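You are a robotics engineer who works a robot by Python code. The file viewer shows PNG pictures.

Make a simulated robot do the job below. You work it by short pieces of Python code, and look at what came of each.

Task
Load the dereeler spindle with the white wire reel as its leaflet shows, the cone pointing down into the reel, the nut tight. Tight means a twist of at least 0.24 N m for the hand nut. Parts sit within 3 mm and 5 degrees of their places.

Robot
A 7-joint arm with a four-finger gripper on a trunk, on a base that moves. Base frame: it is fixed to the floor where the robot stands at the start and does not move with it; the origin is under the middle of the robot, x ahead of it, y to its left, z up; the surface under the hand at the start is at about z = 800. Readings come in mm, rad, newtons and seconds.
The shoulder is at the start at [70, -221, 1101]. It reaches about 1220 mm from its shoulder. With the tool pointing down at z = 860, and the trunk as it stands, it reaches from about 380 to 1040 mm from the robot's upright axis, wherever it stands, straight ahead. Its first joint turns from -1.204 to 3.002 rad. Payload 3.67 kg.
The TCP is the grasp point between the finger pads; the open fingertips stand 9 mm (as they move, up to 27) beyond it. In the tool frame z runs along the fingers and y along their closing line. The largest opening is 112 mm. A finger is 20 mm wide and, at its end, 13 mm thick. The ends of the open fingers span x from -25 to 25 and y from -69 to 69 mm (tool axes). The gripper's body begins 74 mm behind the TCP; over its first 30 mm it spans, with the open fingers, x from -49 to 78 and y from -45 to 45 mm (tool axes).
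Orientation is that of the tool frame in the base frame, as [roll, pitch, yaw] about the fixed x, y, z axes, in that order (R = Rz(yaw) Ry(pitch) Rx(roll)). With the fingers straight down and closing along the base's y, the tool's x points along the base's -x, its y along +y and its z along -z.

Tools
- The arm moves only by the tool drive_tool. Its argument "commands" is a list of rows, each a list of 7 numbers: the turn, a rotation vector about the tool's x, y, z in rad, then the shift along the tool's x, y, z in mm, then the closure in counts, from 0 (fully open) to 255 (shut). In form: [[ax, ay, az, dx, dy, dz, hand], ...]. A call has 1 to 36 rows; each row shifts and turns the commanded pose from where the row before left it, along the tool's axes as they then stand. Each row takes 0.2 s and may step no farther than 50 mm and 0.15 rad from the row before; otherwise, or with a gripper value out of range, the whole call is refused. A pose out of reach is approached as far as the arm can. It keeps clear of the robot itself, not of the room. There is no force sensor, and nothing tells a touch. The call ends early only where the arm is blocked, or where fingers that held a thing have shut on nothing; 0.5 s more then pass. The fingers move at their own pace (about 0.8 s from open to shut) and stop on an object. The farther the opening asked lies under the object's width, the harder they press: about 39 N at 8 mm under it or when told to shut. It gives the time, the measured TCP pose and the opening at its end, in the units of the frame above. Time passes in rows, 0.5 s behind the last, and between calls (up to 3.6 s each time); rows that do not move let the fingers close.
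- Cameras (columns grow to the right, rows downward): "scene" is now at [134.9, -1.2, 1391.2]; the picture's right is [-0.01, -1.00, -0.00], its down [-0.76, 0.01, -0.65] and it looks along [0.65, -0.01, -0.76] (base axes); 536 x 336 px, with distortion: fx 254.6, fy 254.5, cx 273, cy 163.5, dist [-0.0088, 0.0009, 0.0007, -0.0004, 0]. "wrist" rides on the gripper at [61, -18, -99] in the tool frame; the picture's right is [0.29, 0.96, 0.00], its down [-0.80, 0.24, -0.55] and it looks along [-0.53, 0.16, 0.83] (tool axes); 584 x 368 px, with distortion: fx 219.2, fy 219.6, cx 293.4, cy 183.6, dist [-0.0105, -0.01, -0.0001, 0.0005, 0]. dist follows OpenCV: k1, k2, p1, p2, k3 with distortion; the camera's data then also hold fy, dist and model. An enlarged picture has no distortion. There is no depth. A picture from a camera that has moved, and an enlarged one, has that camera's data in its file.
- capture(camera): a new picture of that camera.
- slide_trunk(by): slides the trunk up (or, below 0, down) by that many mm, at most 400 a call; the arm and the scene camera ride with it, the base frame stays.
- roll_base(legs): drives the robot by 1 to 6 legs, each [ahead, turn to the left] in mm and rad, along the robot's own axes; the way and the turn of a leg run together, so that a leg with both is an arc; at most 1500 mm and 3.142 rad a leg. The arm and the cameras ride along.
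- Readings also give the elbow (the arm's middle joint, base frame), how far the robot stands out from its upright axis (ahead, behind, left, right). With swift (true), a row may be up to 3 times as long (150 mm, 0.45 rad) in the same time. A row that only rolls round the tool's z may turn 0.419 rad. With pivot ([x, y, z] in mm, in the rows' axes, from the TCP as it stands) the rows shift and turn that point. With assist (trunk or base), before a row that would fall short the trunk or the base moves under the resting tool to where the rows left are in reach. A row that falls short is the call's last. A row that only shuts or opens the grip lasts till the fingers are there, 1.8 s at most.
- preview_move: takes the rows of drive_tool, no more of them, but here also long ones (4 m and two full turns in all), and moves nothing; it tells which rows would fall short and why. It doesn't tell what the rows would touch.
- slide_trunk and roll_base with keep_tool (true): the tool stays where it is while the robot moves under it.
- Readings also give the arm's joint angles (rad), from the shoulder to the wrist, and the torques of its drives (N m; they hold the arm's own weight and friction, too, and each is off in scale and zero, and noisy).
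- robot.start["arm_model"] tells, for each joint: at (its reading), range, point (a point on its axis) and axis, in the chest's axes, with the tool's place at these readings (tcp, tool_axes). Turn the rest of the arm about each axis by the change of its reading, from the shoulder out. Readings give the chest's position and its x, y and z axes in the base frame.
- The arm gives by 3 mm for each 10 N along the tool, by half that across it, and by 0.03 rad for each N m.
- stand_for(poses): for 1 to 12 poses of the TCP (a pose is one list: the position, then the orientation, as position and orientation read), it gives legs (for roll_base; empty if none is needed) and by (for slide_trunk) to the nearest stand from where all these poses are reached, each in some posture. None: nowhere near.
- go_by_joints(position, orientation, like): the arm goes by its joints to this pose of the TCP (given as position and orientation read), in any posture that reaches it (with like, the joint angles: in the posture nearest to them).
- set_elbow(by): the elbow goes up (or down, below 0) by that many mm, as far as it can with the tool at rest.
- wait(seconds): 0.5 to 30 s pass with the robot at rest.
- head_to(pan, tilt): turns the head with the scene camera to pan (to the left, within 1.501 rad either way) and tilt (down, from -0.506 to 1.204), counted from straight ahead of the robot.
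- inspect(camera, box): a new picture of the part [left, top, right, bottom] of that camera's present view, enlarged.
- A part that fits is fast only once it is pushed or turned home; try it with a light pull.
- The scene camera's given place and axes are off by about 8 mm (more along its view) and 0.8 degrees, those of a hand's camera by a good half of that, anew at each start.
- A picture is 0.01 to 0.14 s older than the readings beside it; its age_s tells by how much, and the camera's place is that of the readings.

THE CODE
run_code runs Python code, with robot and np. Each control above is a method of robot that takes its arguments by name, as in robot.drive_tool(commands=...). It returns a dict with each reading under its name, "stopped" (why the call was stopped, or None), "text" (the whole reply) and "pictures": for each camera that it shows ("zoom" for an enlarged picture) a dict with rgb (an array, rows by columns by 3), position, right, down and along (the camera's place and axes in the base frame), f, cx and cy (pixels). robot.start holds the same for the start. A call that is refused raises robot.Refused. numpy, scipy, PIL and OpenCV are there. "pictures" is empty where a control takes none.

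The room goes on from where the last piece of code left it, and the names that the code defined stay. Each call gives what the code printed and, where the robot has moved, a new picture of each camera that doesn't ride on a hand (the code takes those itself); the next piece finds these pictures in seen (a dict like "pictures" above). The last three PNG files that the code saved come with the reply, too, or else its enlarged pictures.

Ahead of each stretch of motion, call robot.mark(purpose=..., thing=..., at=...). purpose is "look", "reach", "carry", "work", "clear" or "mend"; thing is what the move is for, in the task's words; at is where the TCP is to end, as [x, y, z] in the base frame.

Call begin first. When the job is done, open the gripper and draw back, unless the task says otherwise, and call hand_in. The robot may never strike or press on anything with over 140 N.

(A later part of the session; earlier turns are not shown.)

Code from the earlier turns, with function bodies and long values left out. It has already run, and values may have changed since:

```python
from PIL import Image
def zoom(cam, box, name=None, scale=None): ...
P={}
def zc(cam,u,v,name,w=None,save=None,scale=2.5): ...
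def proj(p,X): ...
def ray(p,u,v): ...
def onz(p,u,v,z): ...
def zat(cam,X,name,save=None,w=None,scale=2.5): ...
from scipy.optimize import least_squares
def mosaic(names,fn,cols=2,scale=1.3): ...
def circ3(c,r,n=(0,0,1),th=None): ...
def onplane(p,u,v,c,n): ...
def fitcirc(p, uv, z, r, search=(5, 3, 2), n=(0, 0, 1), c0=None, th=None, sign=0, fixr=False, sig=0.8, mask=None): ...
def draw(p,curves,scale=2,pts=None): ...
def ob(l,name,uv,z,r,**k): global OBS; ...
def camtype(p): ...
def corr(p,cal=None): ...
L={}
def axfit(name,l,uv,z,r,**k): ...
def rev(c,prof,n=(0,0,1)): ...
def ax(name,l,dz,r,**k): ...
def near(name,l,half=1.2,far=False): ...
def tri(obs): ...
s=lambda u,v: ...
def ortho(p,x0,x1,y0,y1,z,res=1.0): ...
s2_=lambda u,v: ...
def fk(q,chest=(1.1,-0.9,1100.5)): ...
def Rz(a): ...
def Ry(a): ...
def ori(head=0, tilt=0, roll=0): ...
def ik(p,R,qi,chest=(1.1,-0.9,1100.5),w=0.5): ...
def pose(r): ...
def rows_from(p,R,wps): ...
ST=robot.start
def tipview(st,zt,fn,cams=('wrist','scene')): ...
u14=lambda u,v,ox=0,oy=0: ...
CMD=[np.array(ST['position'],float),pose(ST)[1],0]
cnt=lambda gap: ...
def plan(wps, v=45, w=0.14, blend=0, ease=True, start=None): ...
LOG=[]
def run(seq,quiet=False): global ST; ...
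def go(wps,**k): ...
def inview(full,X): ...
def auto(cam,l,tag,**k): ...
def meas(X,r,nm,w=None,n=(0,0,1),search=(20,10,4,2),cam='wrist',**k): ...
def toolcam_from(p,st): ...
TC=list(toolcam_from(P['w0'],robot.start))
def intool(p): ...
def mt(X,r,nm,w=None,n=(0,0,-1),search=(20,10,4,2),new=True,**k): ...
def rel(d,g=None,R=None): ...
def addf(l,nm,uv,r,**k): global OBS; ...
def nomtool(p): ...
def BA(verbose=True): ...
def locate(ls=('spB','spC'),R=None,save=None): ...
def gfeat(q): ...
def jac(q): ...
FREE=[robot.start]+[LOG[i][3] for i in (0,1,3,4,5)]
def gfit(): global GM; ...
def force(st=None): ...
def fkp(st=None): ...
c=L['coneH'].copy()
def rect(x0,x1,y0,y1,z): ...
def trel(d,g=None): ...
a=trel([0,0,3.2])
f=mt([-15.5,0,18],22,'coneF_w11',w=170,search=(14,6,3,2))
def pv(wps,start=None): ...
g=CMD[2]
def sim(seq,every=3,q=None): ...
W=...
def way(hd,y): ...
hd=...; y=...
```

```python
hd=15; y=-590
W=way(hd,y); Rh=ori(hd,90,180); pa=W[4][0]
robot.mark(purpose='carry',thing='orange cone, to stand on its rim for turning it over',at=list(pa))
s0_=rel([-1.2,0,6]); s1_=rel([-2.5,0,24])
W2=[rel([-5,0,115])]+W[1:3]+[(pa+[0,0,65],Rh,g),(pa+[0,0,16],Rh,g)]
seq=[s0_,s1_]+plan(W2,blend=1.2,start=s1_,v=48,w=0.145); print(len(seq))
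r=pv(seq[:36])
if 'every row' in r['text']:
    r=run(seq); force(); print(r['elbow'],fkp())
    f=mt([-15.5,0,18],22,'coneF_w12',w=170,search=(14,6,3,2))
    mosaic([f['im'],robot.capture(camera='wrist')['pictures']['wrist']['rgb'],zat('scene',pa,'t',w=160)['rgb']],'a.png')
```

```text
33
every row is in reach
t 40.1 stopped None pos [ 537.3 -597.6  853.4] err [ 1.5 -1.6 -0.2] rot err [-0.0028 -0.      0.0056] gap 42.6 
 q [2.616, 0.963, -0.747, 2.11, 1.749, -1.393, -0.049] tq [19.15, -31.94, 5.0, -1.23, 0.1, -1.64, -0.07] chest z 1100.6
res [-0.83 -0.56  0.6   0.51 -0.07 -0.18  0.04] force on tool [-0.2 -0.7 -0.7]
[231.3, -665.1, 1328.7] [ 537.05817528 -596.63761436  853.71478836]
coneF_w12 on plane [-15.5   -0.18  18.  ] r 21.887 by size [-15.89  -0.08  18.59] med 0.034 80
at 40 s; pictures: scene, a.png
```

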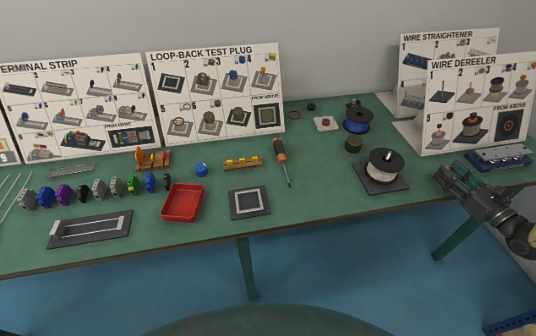

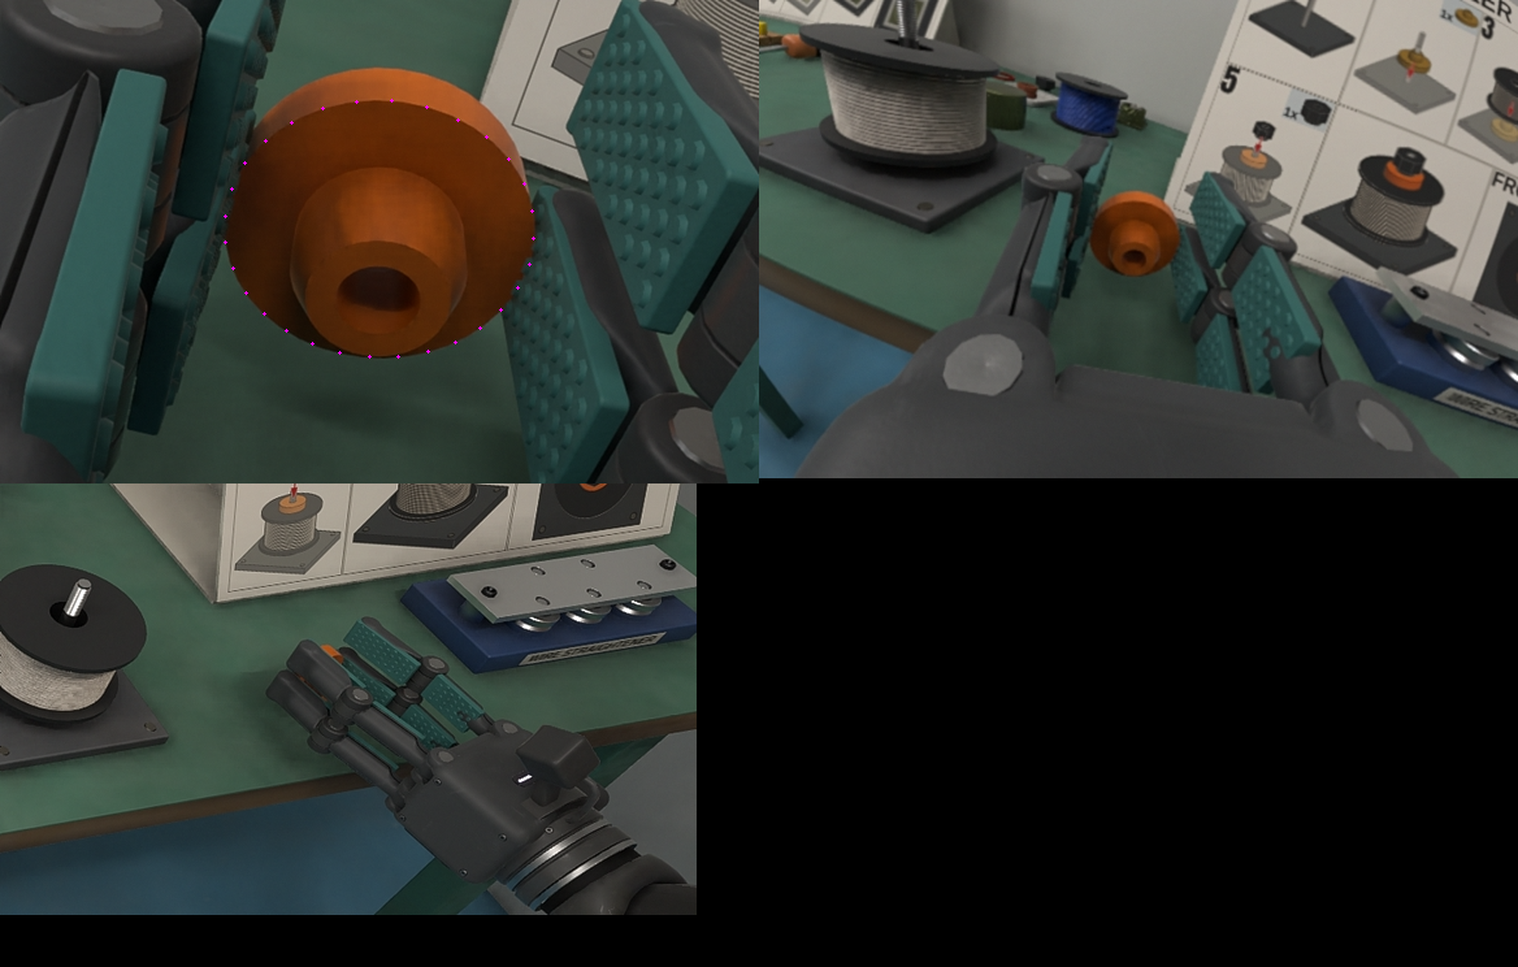

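```python
FREE.append(LOG[-1][3]); gfit()
r=run([rel([0,0,-4]),rel([0,0,-9]),rel([0,0,-13]),rel([0,0,-15]),rel([0,0,-16])]); force(); print(fkp())
X=locate(('spC',),save='b.png')
f=mt([-15.5,0,18],22,'coneF_w13',w=170,search=(14,6,3,2))
mosaic([f['im'],zat('scene',[558,-590,822],'t')['rgb']],'a.png')
```

```text
t 41.1 stopped None pos [ 536.6 -596.6  837.5] err [ 0.8 -0.6 -0.1] rot err [ 0.0015 -0.001   0.0068] gap 42.6 
 q [2.594, 0.998, -0.726, 2.091, 1.738, -1.386, -0.061] tq [17.73, -30.97, 4.79, -1.29, 0.1, -1.23, -0.04] chest z 1100.8
res [-1.91  0.68 -0.05 -0.17 -0.03  0.43  0.07] force on tool [-0.9 -0.3  2.1]
[ 536.36806753 -596.00226397  838.06715462]
spC bad 3.4682235857280297 0.11305547075200684
readings [ 535.55 -596.09  837.79] by screws [ 535.55 -596.09  837.79] cmd [ 535.78 -595.95  837.6 ] []
coneF_w13 on plane [-15.53  -0.15  18.  ] r 21.901 by size [-15.87  -0.06  18.52] med 0.036 76
at 41 s; pictures: scene, b.png, a.png
```

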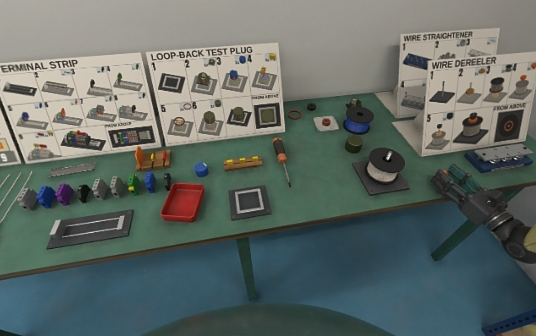

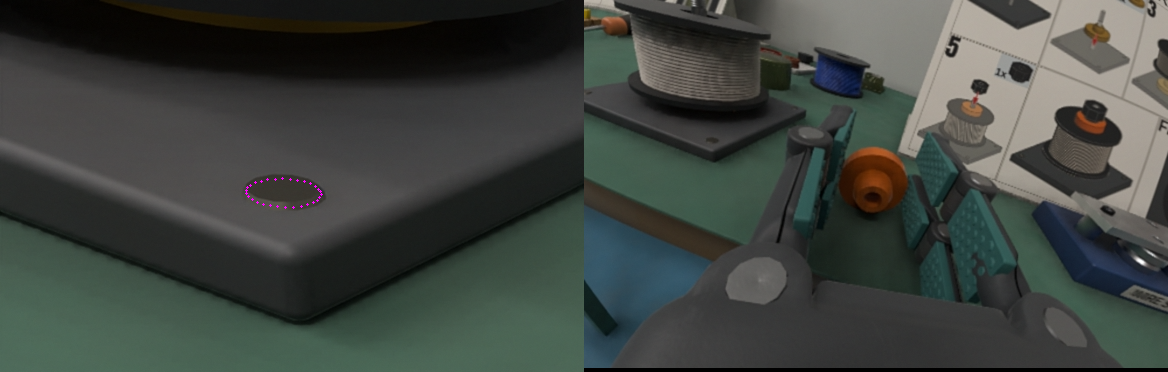

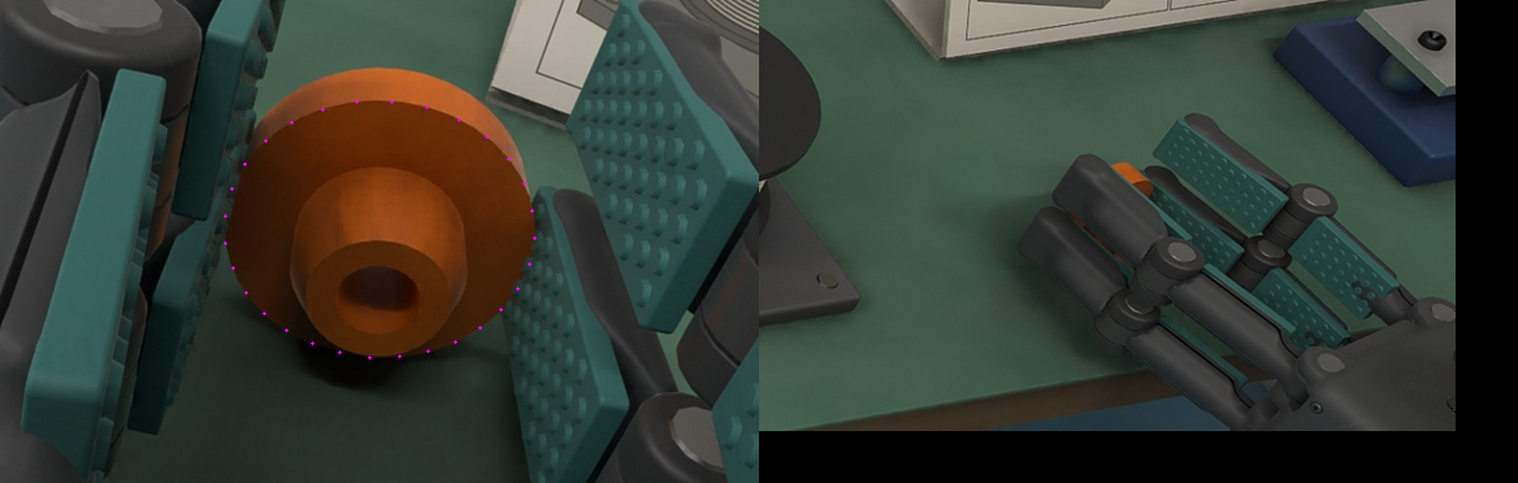

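```python
robot.mark(purpose='clear',thing='orange cone, standing on its rim',at=list(CMD[0]))
r=run([rel([0,0,0],cnt(40)),rel([0,0,0],cnt(45)),rel([0,0,0],cnt(50)),rel([0,0,0],cnt(58))]); force()
f=mt([-15.5,0,18],22,'coneF_w14',w=170,search=(20,10,4,2))
mosaic([f['im'],zat('scene',[558,-590,822],'t')['rgb']],'a.png')
```

```text
t 42.6 stopped None pos [ 536.5 -596.7  836.1] err [ 0.7 -0.7 -1.5] rot err [ 0.0043 -0.0022  0.0048] gap 58.1 
 q [2.594, 1.002, -0.724, 2.089, 1.737, -1.386, -0.059] tq [18.77, -31.51, 4.54, -1.38, 0.11, -1.68, 0.0] chest z 1100.8
res [-0.83  0.19 -0.37 -0.28 -0.01 -0.02  0.11] force on tool [ 0.7  0.4 -0. ]
coneF_w14 on plane [-14.01   0.12  18.  ] r 21.862 by size [-14.47   0.24  18.72] med 0.04 88
at 43 s; pictures: scene, a.png
```

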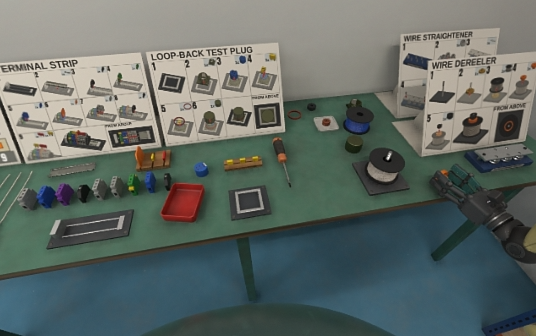

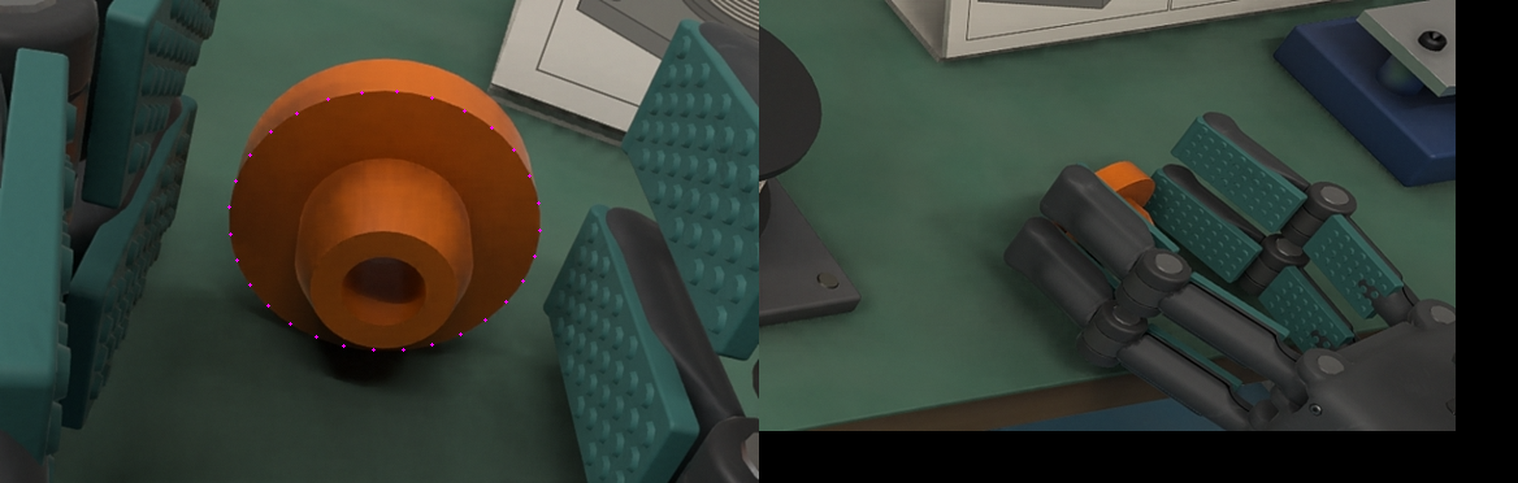

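```python
FREE.append(LOG[-1][3]); gfit()
C=CMD[0]+Rh@[-14.2,0.2,23.2]+[0,0,-0.8]; print(C)
Rv=ori(hd,0,180); seq=[]
N=16
for i in range(1,N+1):
    u=i/N; u=0.5*u+0.5*(3*u*u-2*u**3)
    R=ori(hd,90*(1-u),180); off=np.array([-15,0.2,23.2])*(1-u)+np.array([-21,0,17])*u
    seq.append((C+[0,0,6*np.sin(np.pi*u)]-R@off,R,cnt(np.interp(i,[0,2,N-2,N],[58,72,72,58]))))
r=pv(seq)
if 'every row' in r['text']:
    robot.mark(purpose='reach',thing='orange cone, second grip for turning it over',at=list(seq[-1][0]))
    r=run(seq); force(); print(r['elbow'],fkp())
    f=mt([-16,0,17],22,'coneF_w15',w=170,n=(1,0,0),search=(20,10,4,2))
    mosaic([f['im'],zat('scene',[558,-590,832],'t')['rgb']],'a.png')
```

```text
[ 558.24494897 -590.14142136  822.6       ]
every row is in reach
t 46.3 stopped None pos [ 578.2 -586.1  840.4] err [-0.3 -1.4  0.8] rot err [ 0.0008 -0.0008  0.0002] gap 58.1 
 q [2.175, -0.04, -0.869, 1.939, 1.08, -0.819, 1.403] tq [41.86, -5.88, -12.17, -6.85, 0.41, 0.14, -0.11] chest z 1101.3
res [-0.02  0.4   0.84  0.11  0.17  0.07 -0.01] force on tool [-0.8  0.1  2. ]
[514.1, -227.7, 1376.4] [ 578.73170107 -585.50693398  840.84613634]
coneF_w15 on plane [-16.     0.12  18.71] r 22.031 by size [-15.89   0.09  18.55] med 0.08 90
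at 46 s; pictures: scene, a.png
```

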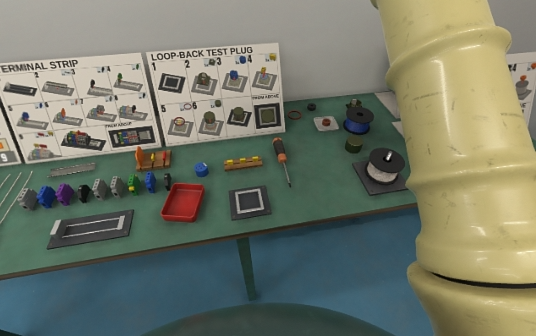

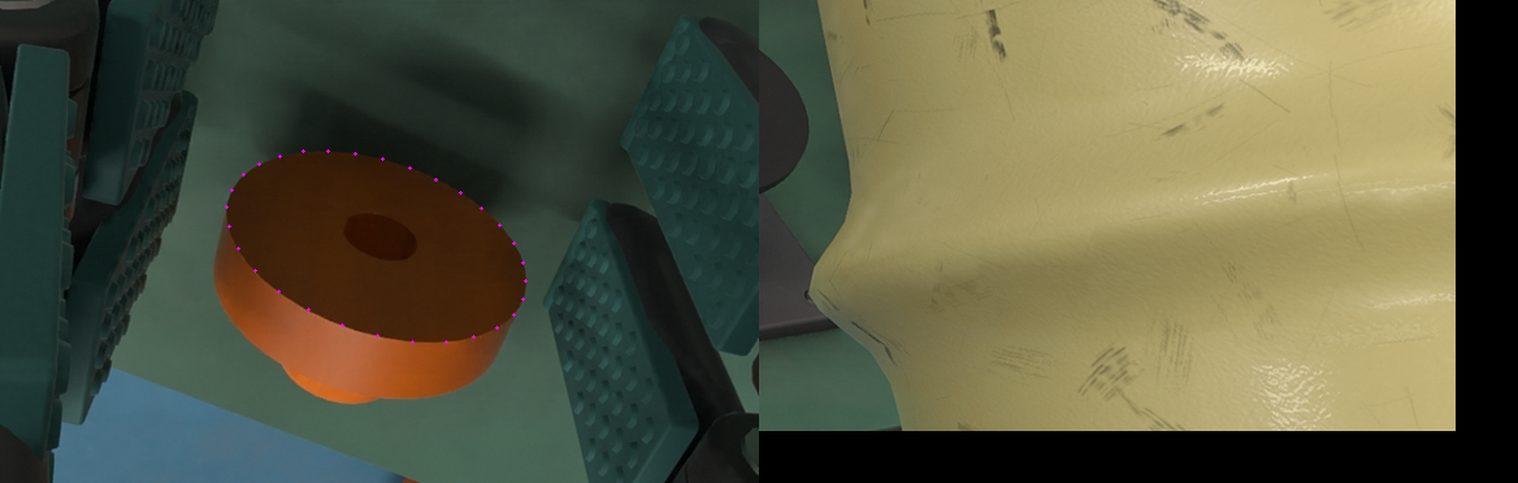

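```python
FREE.append(LOG[-1][3]); gfit()
a=trel([0,0,2],cnt(52))
r=run([a,(a[0],a[1],cnt(46)),(a[0],a[1],cnt(32))]); force()
def fitpose(p,c,n,circles,search=(10,5,3,2)):
    # circles: (offset along n, radius, selector(pts,c,n)->mask)
    c=np.array(c,float); n=np.array(n,float)
    for s_ in search:
        Es=[]
        for dz,r_,th in circles:
            f=fitcirc(p,None,0,r_,c0=c+n*dz,n=n,search=(s_,),th=th,fixr=True); Es.append(f['E'])
        a=circ3([0,0,0],1,n,np.array([0,np.pi/2]))
        D=[np.array([ray(p,*e)[1] for e in E]) for E in Es]; o=np.array(p['position'])
        def res(x):
            cc=c+x[:3]; nn=n+x[3:]@a; nn/=np.linalg.norm(nn); out=[]
            for (dz,r_,th),d,E in zip(circles,D,Es):
                k=cc+nn*dz; X=o+d*(((k-o)@nn)/(d@nn))[:,None]; v=X-k; v/=np.linalg.norm(v,axis=1)[:,None]
                q=proj(p,k+r_*v); t=proj(p,k+r_*v+0.01*np.cross(nn,v))-q; t/=np.linalg.norm(t,axis=1)[:,None]
                out.append((E-q)[:,0]*t[:,1]-(E-q)[:,1]*t[:,0])
            return np.concatenate(out)
        so=least_squares(res,np.zeros(5),loss='cauchy',f_scale=0.4,x_scale=[1,1,1,.03,.03])
        c=c+so.x[:3]; n=n+so.x[3:]@a; n/=np.linalg.norm(n)
    print('c',c.round(2),'n',n.round(4),'med px',np.median(abs(so.fun)).round(2),len(so.fun))
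    return c,n,draw(p,[circ3(c+n*dz,r_,n,th)[::3] for dz,r_,th in circles],1.5)
def conepose(c=(-16,0,16.5),n=(1,0,0)):
    u,v=proj(intool(P['w0']),np.array(c)-[5,0,0]); p=intool(zc('wrist',u,v,'cp',100))
    th=np.linspace(0,2*np.pi,180,endpoint=False); pts=circ3([0,0,0],1,n,th); d=TC[0]-c; d[0]=0; d/=np.linalg.norm(d)
    return fitpose(p,c,n,[(0,22,th),(0,5.5,th[::4]),(-10,22,th[pts@d>0.3])])
cc,cn,im=conepose(); Image.fromarray(im).save('a.png')
```

```text
t 47.3 stopped None pos [ 578.8 -586.1  838.3] err [ 0.3 -1.4  0.7] rot err [0.0022 0.0016 0.0002] gap 42.3 
 q [2.171, -0.037, -0.866, 1.937, 1.08, -0.817, 1.405] tq [40.82, -5.15, -11.86, -7.14, 0.35, 0.22, -0.13] chest z 1101.8
res [-1.31  0.88  0.74 -0.18  0.09  0.13 -0.03] force on tool [-0.8  0.6  2.8]
c [-16.49  -0.09  16.6 ] n [ 0.9999 -0.0104  0.0023] med px 0.22 257
at 47 s; pictures: scene, a.png
```

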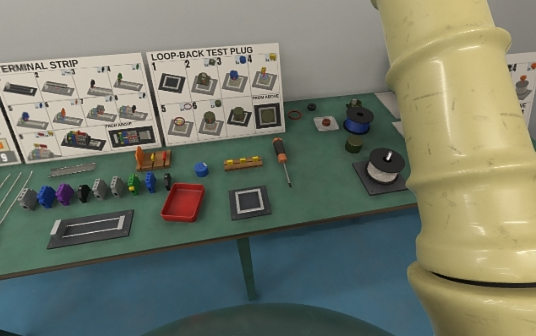

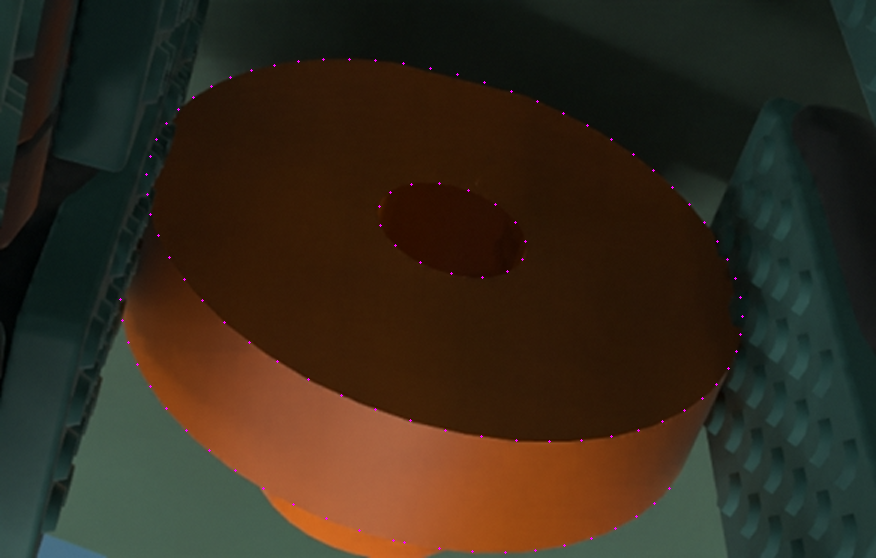

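```python
g=CMD[2]; Rf=ori(70,90,180); sp=L['spT'].copy()
hov=np.array([sp[0],sp[1],920.5])-Rf@[-40.5,0,16.6]
W=[(CMD[0]+[0,3,60],ori(hd+4,6,180),g),([582,-545,955],ori(42,45,180),g),([588,-475,972],ori(64,80,180),g),(hov,Rf,g)]
s0_=rel([0,0,6])
seq=[s0_]+plan(W,blend=1,start=s0_,v=35)
r=pv(seq)
if 'every row' in r['text']:
    robot.mark(purpose='carry',thing='orange cone, pointing down into the reel',at=list(hov-[0,0,57]))
    r=run(seq); force(); print(r['elbow'],fkp())
    cc,cn,im=conepose(cc)
    f=mt([-54.8,0,16.6],4.05,'spT_w16',n=(1,0,0),search=(8,4,2))
    mosaic([im,f['im'],zat('scene',sp+[0,0,10],'t')['rgb'],robot.capture(camera='wrist')['pictures']['wrist']['rgb']],'a.png',scale=1)
```

```text
every row is in reach
t 51.0 stopped None pos [ 592.9 -435.8  961.8] err [ 0.6 -0.1  0.8] rot err [0.0004 0.0007 0.0039] gap 42.3 
 q [2.585, 0.803, -0.429, 1.929, 0.997, -1.436, 0.445] tq [27.49, -25.93, 7.1, -4.79, 1.16, -1.55, -0.1] chest z 1100.6
res [-0.81  1.21 -0.24  0.88  0.18 -0.07 -0.  ] force on tool [ 0.1 -0.3 -0.1]
[282.9, -606.2, 1379.9] [ 594.0409545  -434.86453509  962.13575354]
c [-16.59  -0.09  16.62] n [ 1.     -0.0086 -0.0011] med px 0.19 261
spT_w16 on plane [-54.8  -0.5  16.1] r 4.0 by size [-56.25  -0.25  17.52] med 0.023 90
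at 51 s; pictures: scene, a.png
```

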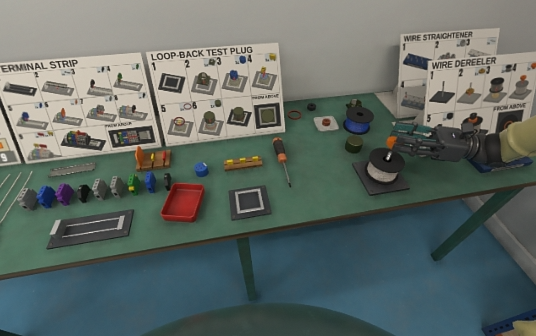

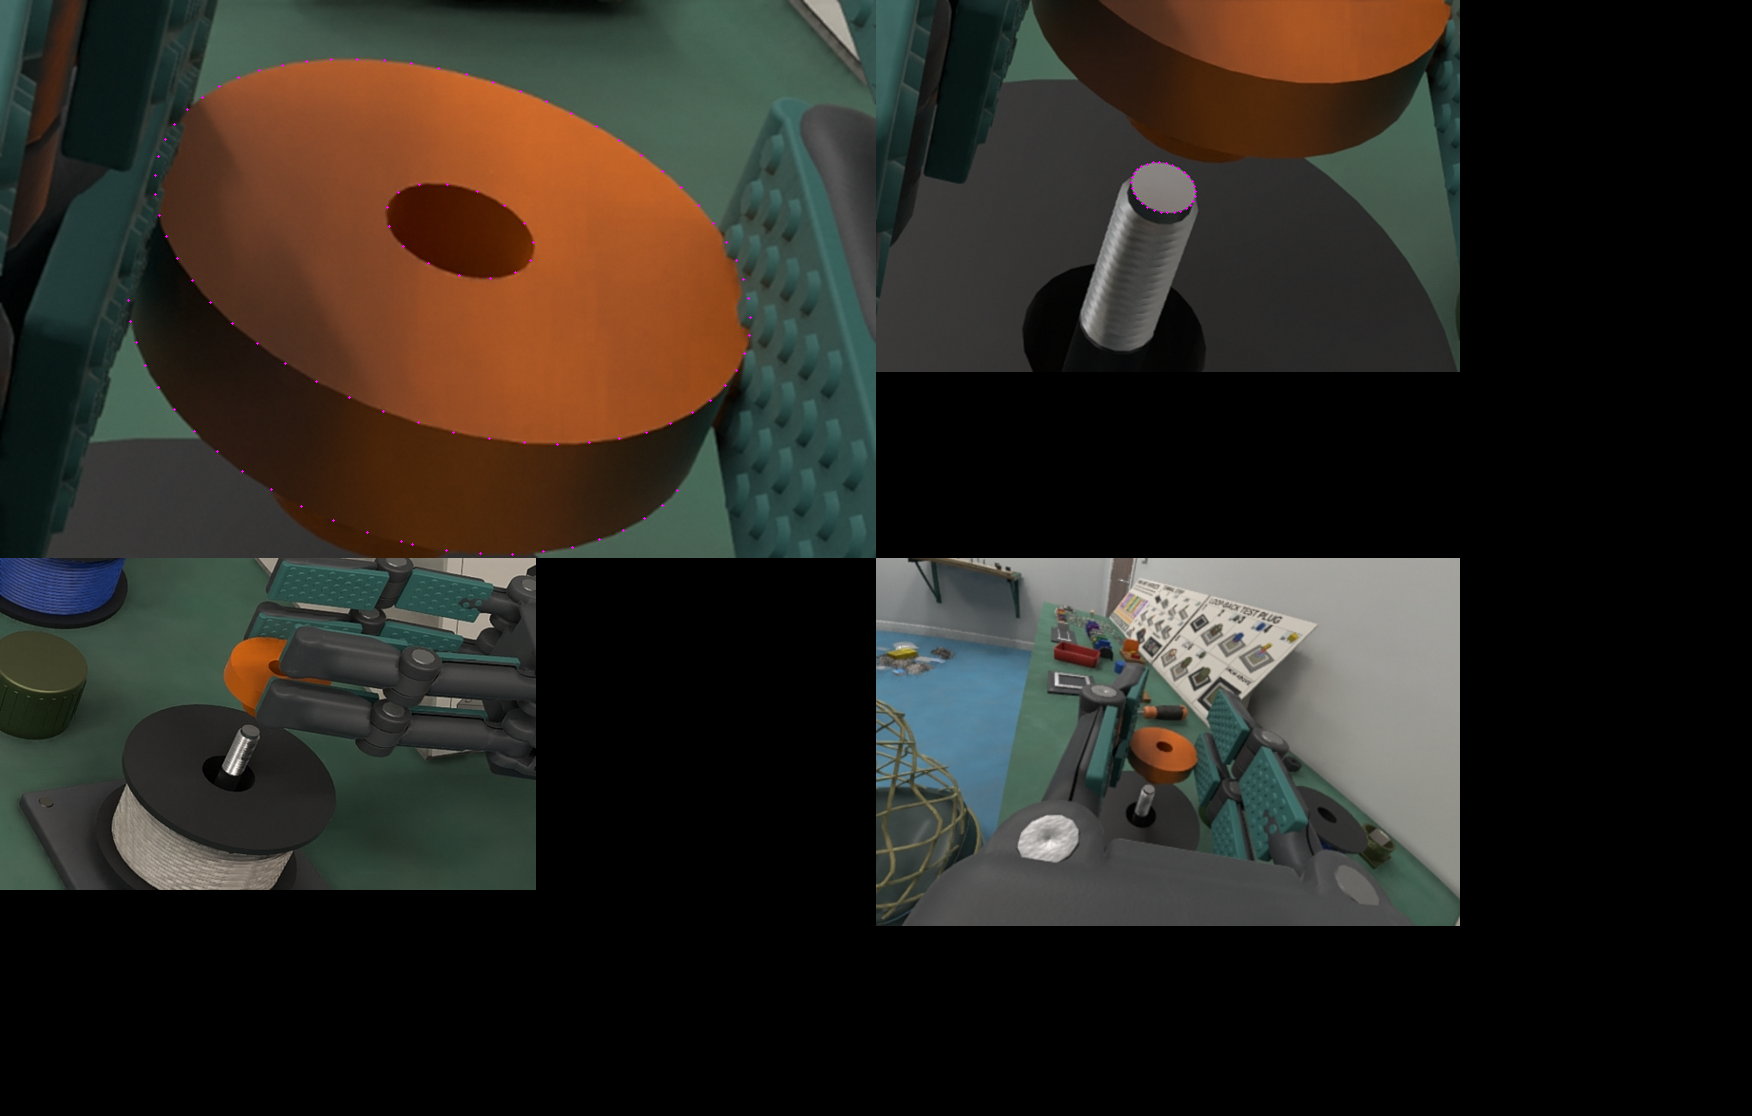

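```python
FREE.append(LOG[-1][3]); gfit()
def scene_rel(cone_top_z):
    p=corr(zat('scene',sp+[0,0,15],'t'))
    ft=fitcirc(p,None,0,4.0,c0=sp,search=(3,2))
    d=p['position']-sp; a=np.arctan2(d[1],d[0]); th=a-np.linspace(1.2,2.9,60)
    fc=fitcirc(p,None,0,22,c0=[sp[0],sp[1],cone_top_z],search=(4,2),th=th,fixr=True)
    fr=fitcirc(p,None,0,49.5,c0=[sp[0],sp[1],876.5],search=(3,2),th=a-np.r_[np.linspace(1.3,2.6,40),np.linspace(-1.9,-1.4,20)],fixr=True)
    print('tip',ft['c'].round(2),ft['r'].round(2),'reel',fr['c'].round(2),'cone',fc['c'].round(2),fc['med'].round(3),'tip-cone in tool',(Rf.T@(ft['c']-fc['c'])).round(2))
    return draw(p,[circ3(ft['c'],4)[::4],circ3(fc['c'],22,th=th)[::3]],2)
im=scene_rel(906.2+39.2)
fr=mt([-85.5,-0.3,17],49.5,'t',w=200,n=(1,0,0),search=(6,3,2))
fh=mt([-85.5,-0.3,17],12.4,'t',n=(1,0,0),search=(8,4,2))
mosaic([im,fr['im']],'a.png',cols=1,scale=1)
```

```text
tip [ 598.2  -420.16  906.16] 4.03 reel [ 599.07 -419.61  876.5 ] cone [ 598.46 -420.34  945.4 ] 0.123 tip-cone in tool [-39.24  -0.3    0.08]
t on plane [-85.5    0.47  17.34] r 49.849 by size [-84.48   0.33  16.54] med 0.089 50
t on plane [-85.5    0.39  17.38] r 12.415 by size [-85.32   0.37  17.24] med 0.027 77
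at 51 s; pictures: a.png
```

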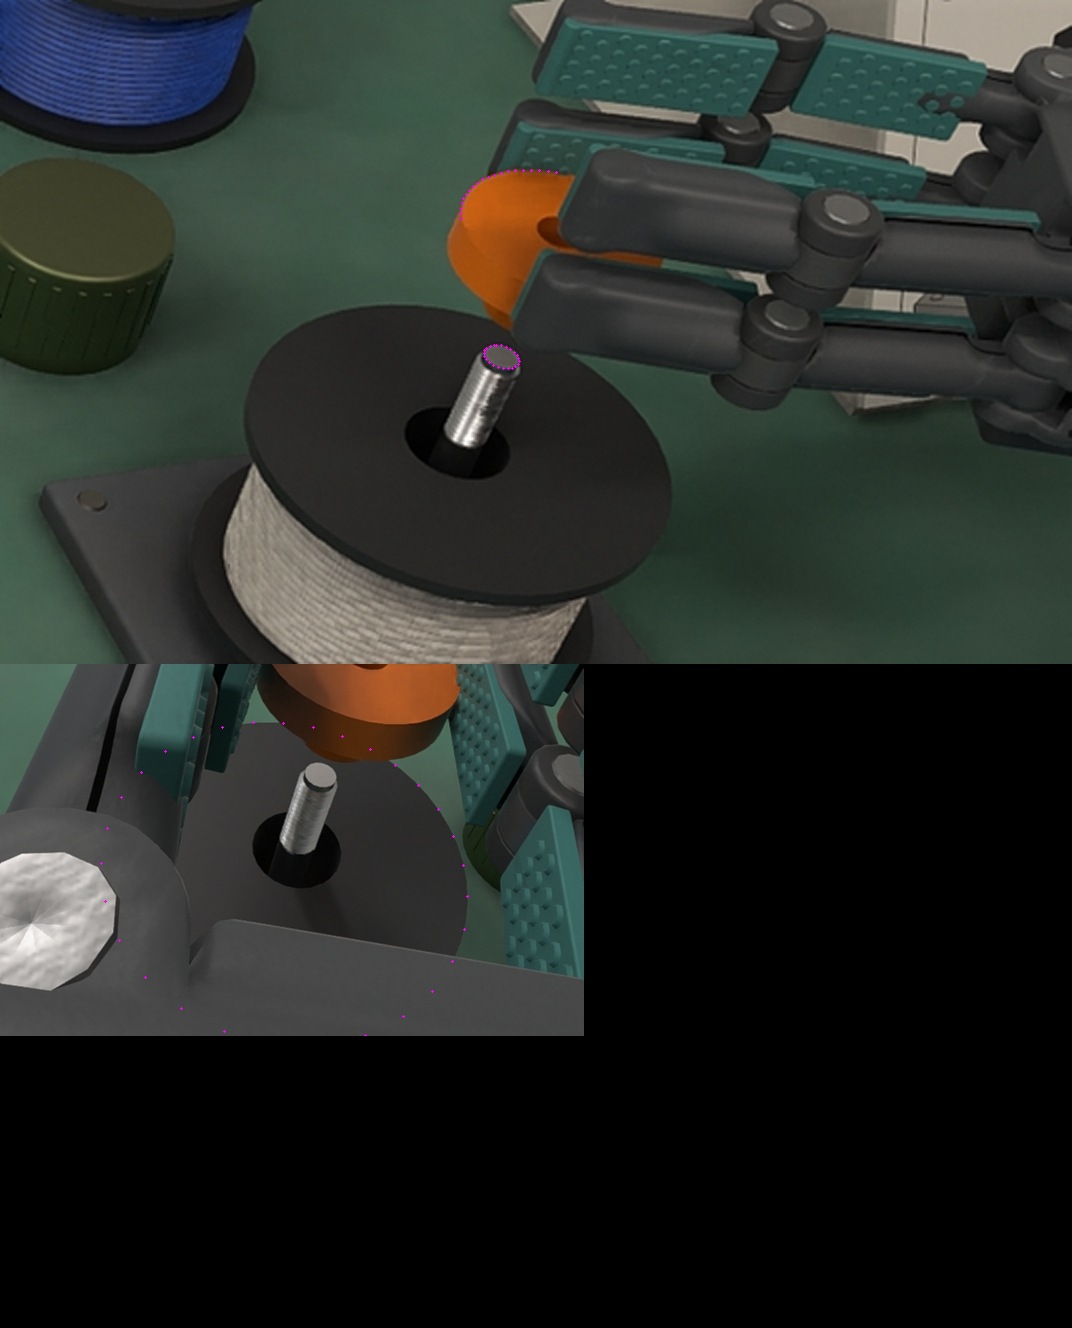

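```python
r=run([trel([-4,-0.4,0.25]),trel([-9,-0.4,0.25]),trel([-12,-0.4,0.25])]); force(); print(fkp())
h=(ST['position'][2]+fkp()[2]+949.9)/3
im=scene_rel(h-16.5)
fh=mt([876.4-h,0.7,17],12.4,'t',n=(1,0,0),search=(8,4,2))
f=mt([906.1-h,0,16.6],4.03,'t',n=(1,0,0),search=(6,3,2))
mosaic([im,f['im']],'a.png',cols=1,scale=1)
```

```text
t 52.0 stopped None pos [ 592.3 -435.1  949. ] err [0.3 0.2 0. ] rot err [0.0016 0.0009 0.0009] gap 42.3 
 q [2.562, 0.817, -0.417, 1.925, 0.993, -1.429, 0.431] tq [28.42, -26.88, 6.96, -5.04, 0.95, -1.49, -0.02] chest z 1100.6
res [-0.   -0.16 -0.42  0.23 -0.05  0.05  0.08] force on tool [0.4 0.2 0.3]
[ 593.40881774 -434.54617807  949.69552102]
tip [ 597.24 -419.87  906.16] 2.89 reel [ 599.41 -420.1   876.5 ] cone [ 597.49 -419.73  933.03] 0.122 tip-cone in tool [-26.87  -0.19  -0.22]
t on plane [-73.13   1.41  17.51] r 12.447 by size [-72.63   1.33  17.08] med 0.029 76
t on plane [-43.43   0.05  16.55] r 4.078 by size [-42.22  -0.18  15.23] med 0.096 69
at 52 s; pictures: scene, a.png
```

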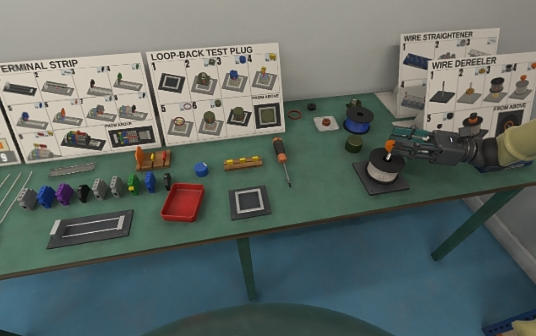

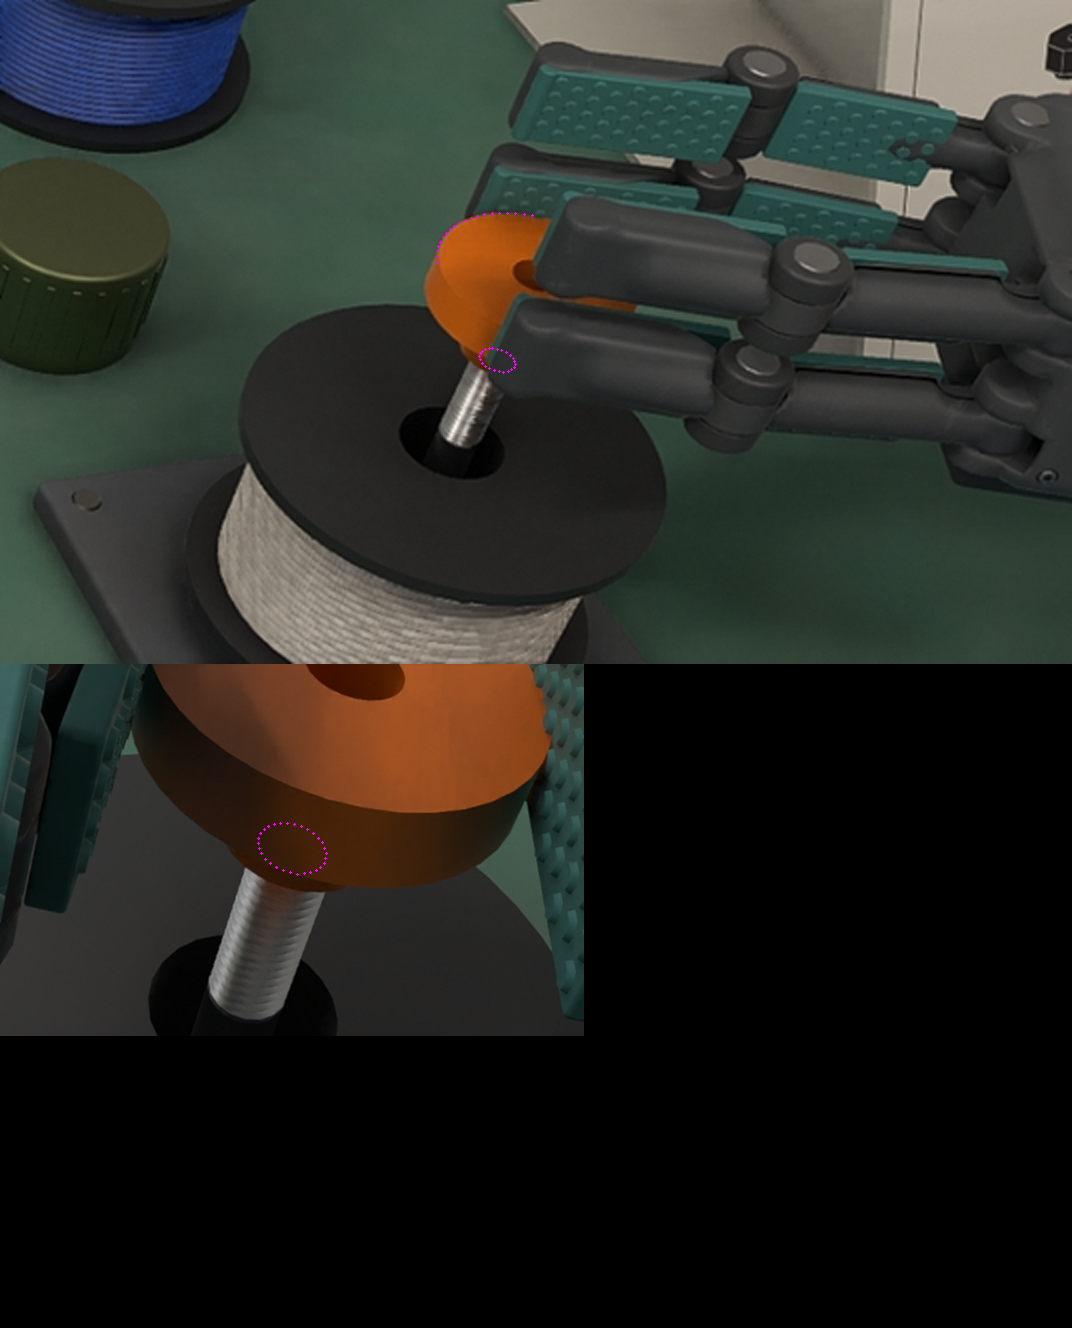

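```python
r=run([trel([-d_,0.4,0]) for d_ in (1.5,3.5,5.5,7.5)]); F=force(); print(fkp())
h=(ST['position'][2]+fkp()[2])/2
fh=mt([876.4-h,1,17],12.4,'t',n=(1,0,0),search=(8,4,2))
cc,cn,im=conepose(cc); Image.fromarray(fh['im']).save('a.png')
```

```text
t 53.0 stopped None pos [ 592.6 -435.1  942.6] err [0.2 0.4 1.1] rot err [ 0.0034  0.0016 -0.0001] gap 42.3 
 q [2.546, 0.826, -0.408, 1.92, 0.99, -1.428, 0.424] tq [28.44, -26.77, 7.04, -4.94, 1.07, -1.49, -0.1] chest z 1100.6
res [-0.11 -0.22 -0.36  0.17  0.09  0.05 -0.  ] force on tool [-0.1  0.3  0.2]
[ 593.1151399  -434.62796424  942.30822405]
t on plane [-66.05   1.15  18.06] r 12.461 by size [-65.44   1.04  17.5 ] med 0.031 76
c [-16.58  -0.1   16.61] n [ 1.     -0.0086 -0.001 ] med px 0.19 270
at 53 s; pictures: scene, a.png
```

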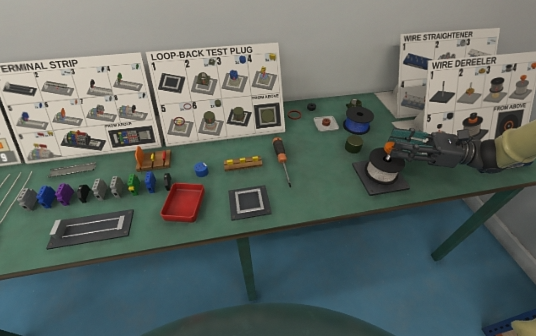

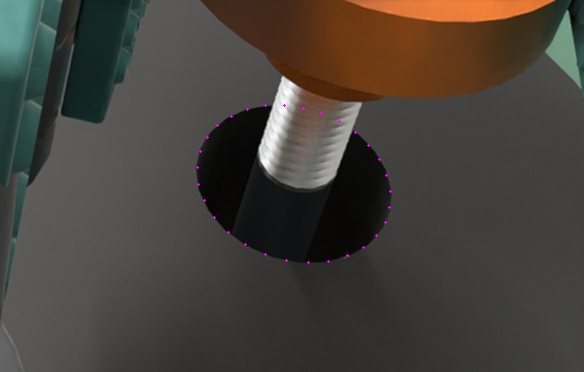

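```python
r=go([trel([-21,0,0.2])],v=6); F=force(); print(fkp())
h=(ST['position'][2]+fkp()[2])/2
cc,cn,im=conepose(cc)
f=mt([906.2-h,0,16.6],4.03,'t',n=(1,0,0),search=(8,4,2))
mosaic([im,f['im']],'a.png',cols=1,scale=1)
```

```text
t 54.5 stopped None pos [ 591.6 -435.4  919.9] err [-0.9 -0.1 -0.6] rot err [ 0.0035  0.0033 -0.0011] gap 42.3 
 q [2.501, 0.848, -0.38, 1.906, 0.981, -1.415, 0.403] tq [28.1, -25.7, 7.56, -5.22, 1.01, -1.5, -0.1] chest z 1100.6
res [-0.85  0.24  0.09 -0.51  0.06  0.06 -0.  ] force on tool [-0.4  0.4  0.2]
[ 593.28714045 -433.73993103  920.88055108]
c [-16.58  -0.09  16.6 ] n [ 1.     -0.0088 -0.0012] med px 0.2 250
t on plane [-14.19   0.48  16.99] r 4.05 by size [-13.83   0.38  16.44] med 0.024 90
at 54 s; pictures: scene, a.png
```

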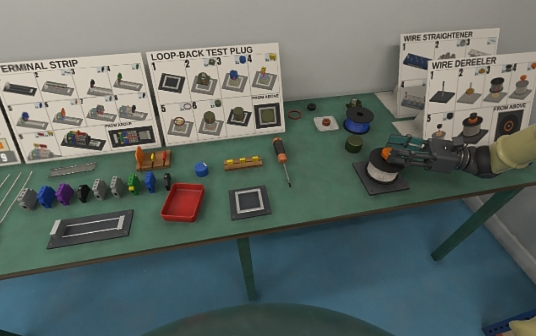

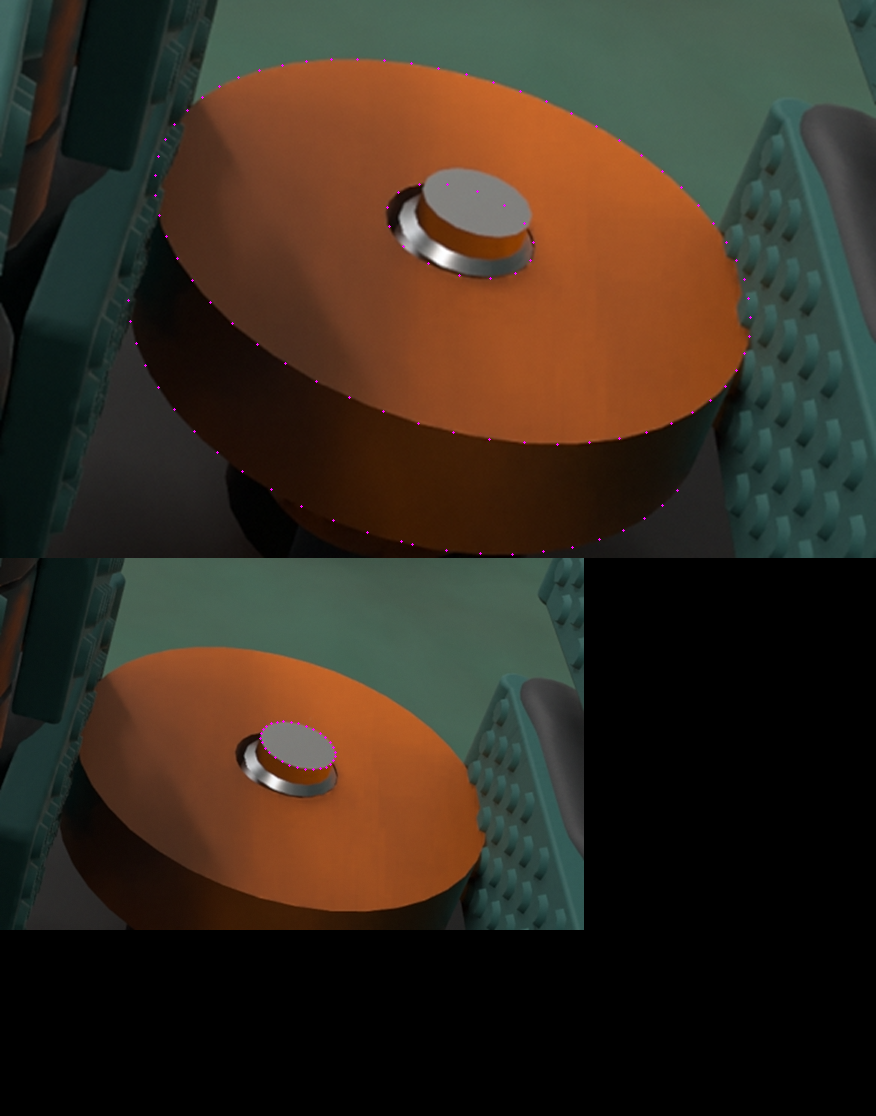

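```python
r=run([trel([-d_,0.4,0]) for d_ in (1.5,4,7,10,13,15.3,16.8)]); F=force(); print(fkp())
h=(ST['position'][2]+fkp()[2])/2
cc,cn,im=conepose(cc)
f=mt([906.2-h,0,16.6],4.03,'t',n=(1,0,0),search=(12,6,3,2))
mosaic([im,f['im'],zat('scene',sp-[0,0,25],'t')['rgb']],'a.png',cols=2,scale=1)
```

```text
t 56.2 stopped None pos [ 592.4 -434.1  903.8] err [-0.4  1.3  0.1] rot err [ 0.0028 -0.0001  0.0009] gap 42.3 
 q [2.461, 0.86, -0.361, 1.892, 0.981, -1.415, 0.382] tq [27.42, -23.95, 6.14, -3.77, 0.49, -1.48, 0.03] chest z 1101.1
res [-1.91  1.32 -1.23  0.68 -0.43  0.09  0.13] force on tool [2.2 0.6 1.3]
[ 593.74204245 -434.78624416  904.93160149]
c [-16.5   -0.11  16.48] n [ 1.     -0.0087 -0.0002] med px 0.19 227
t on plane [ 1.83  0.27 17.71] r 4.013 by size [ 1.59  0.36 18.18] med 0.021 90
at 56 s; pictures: scene, a.png
```

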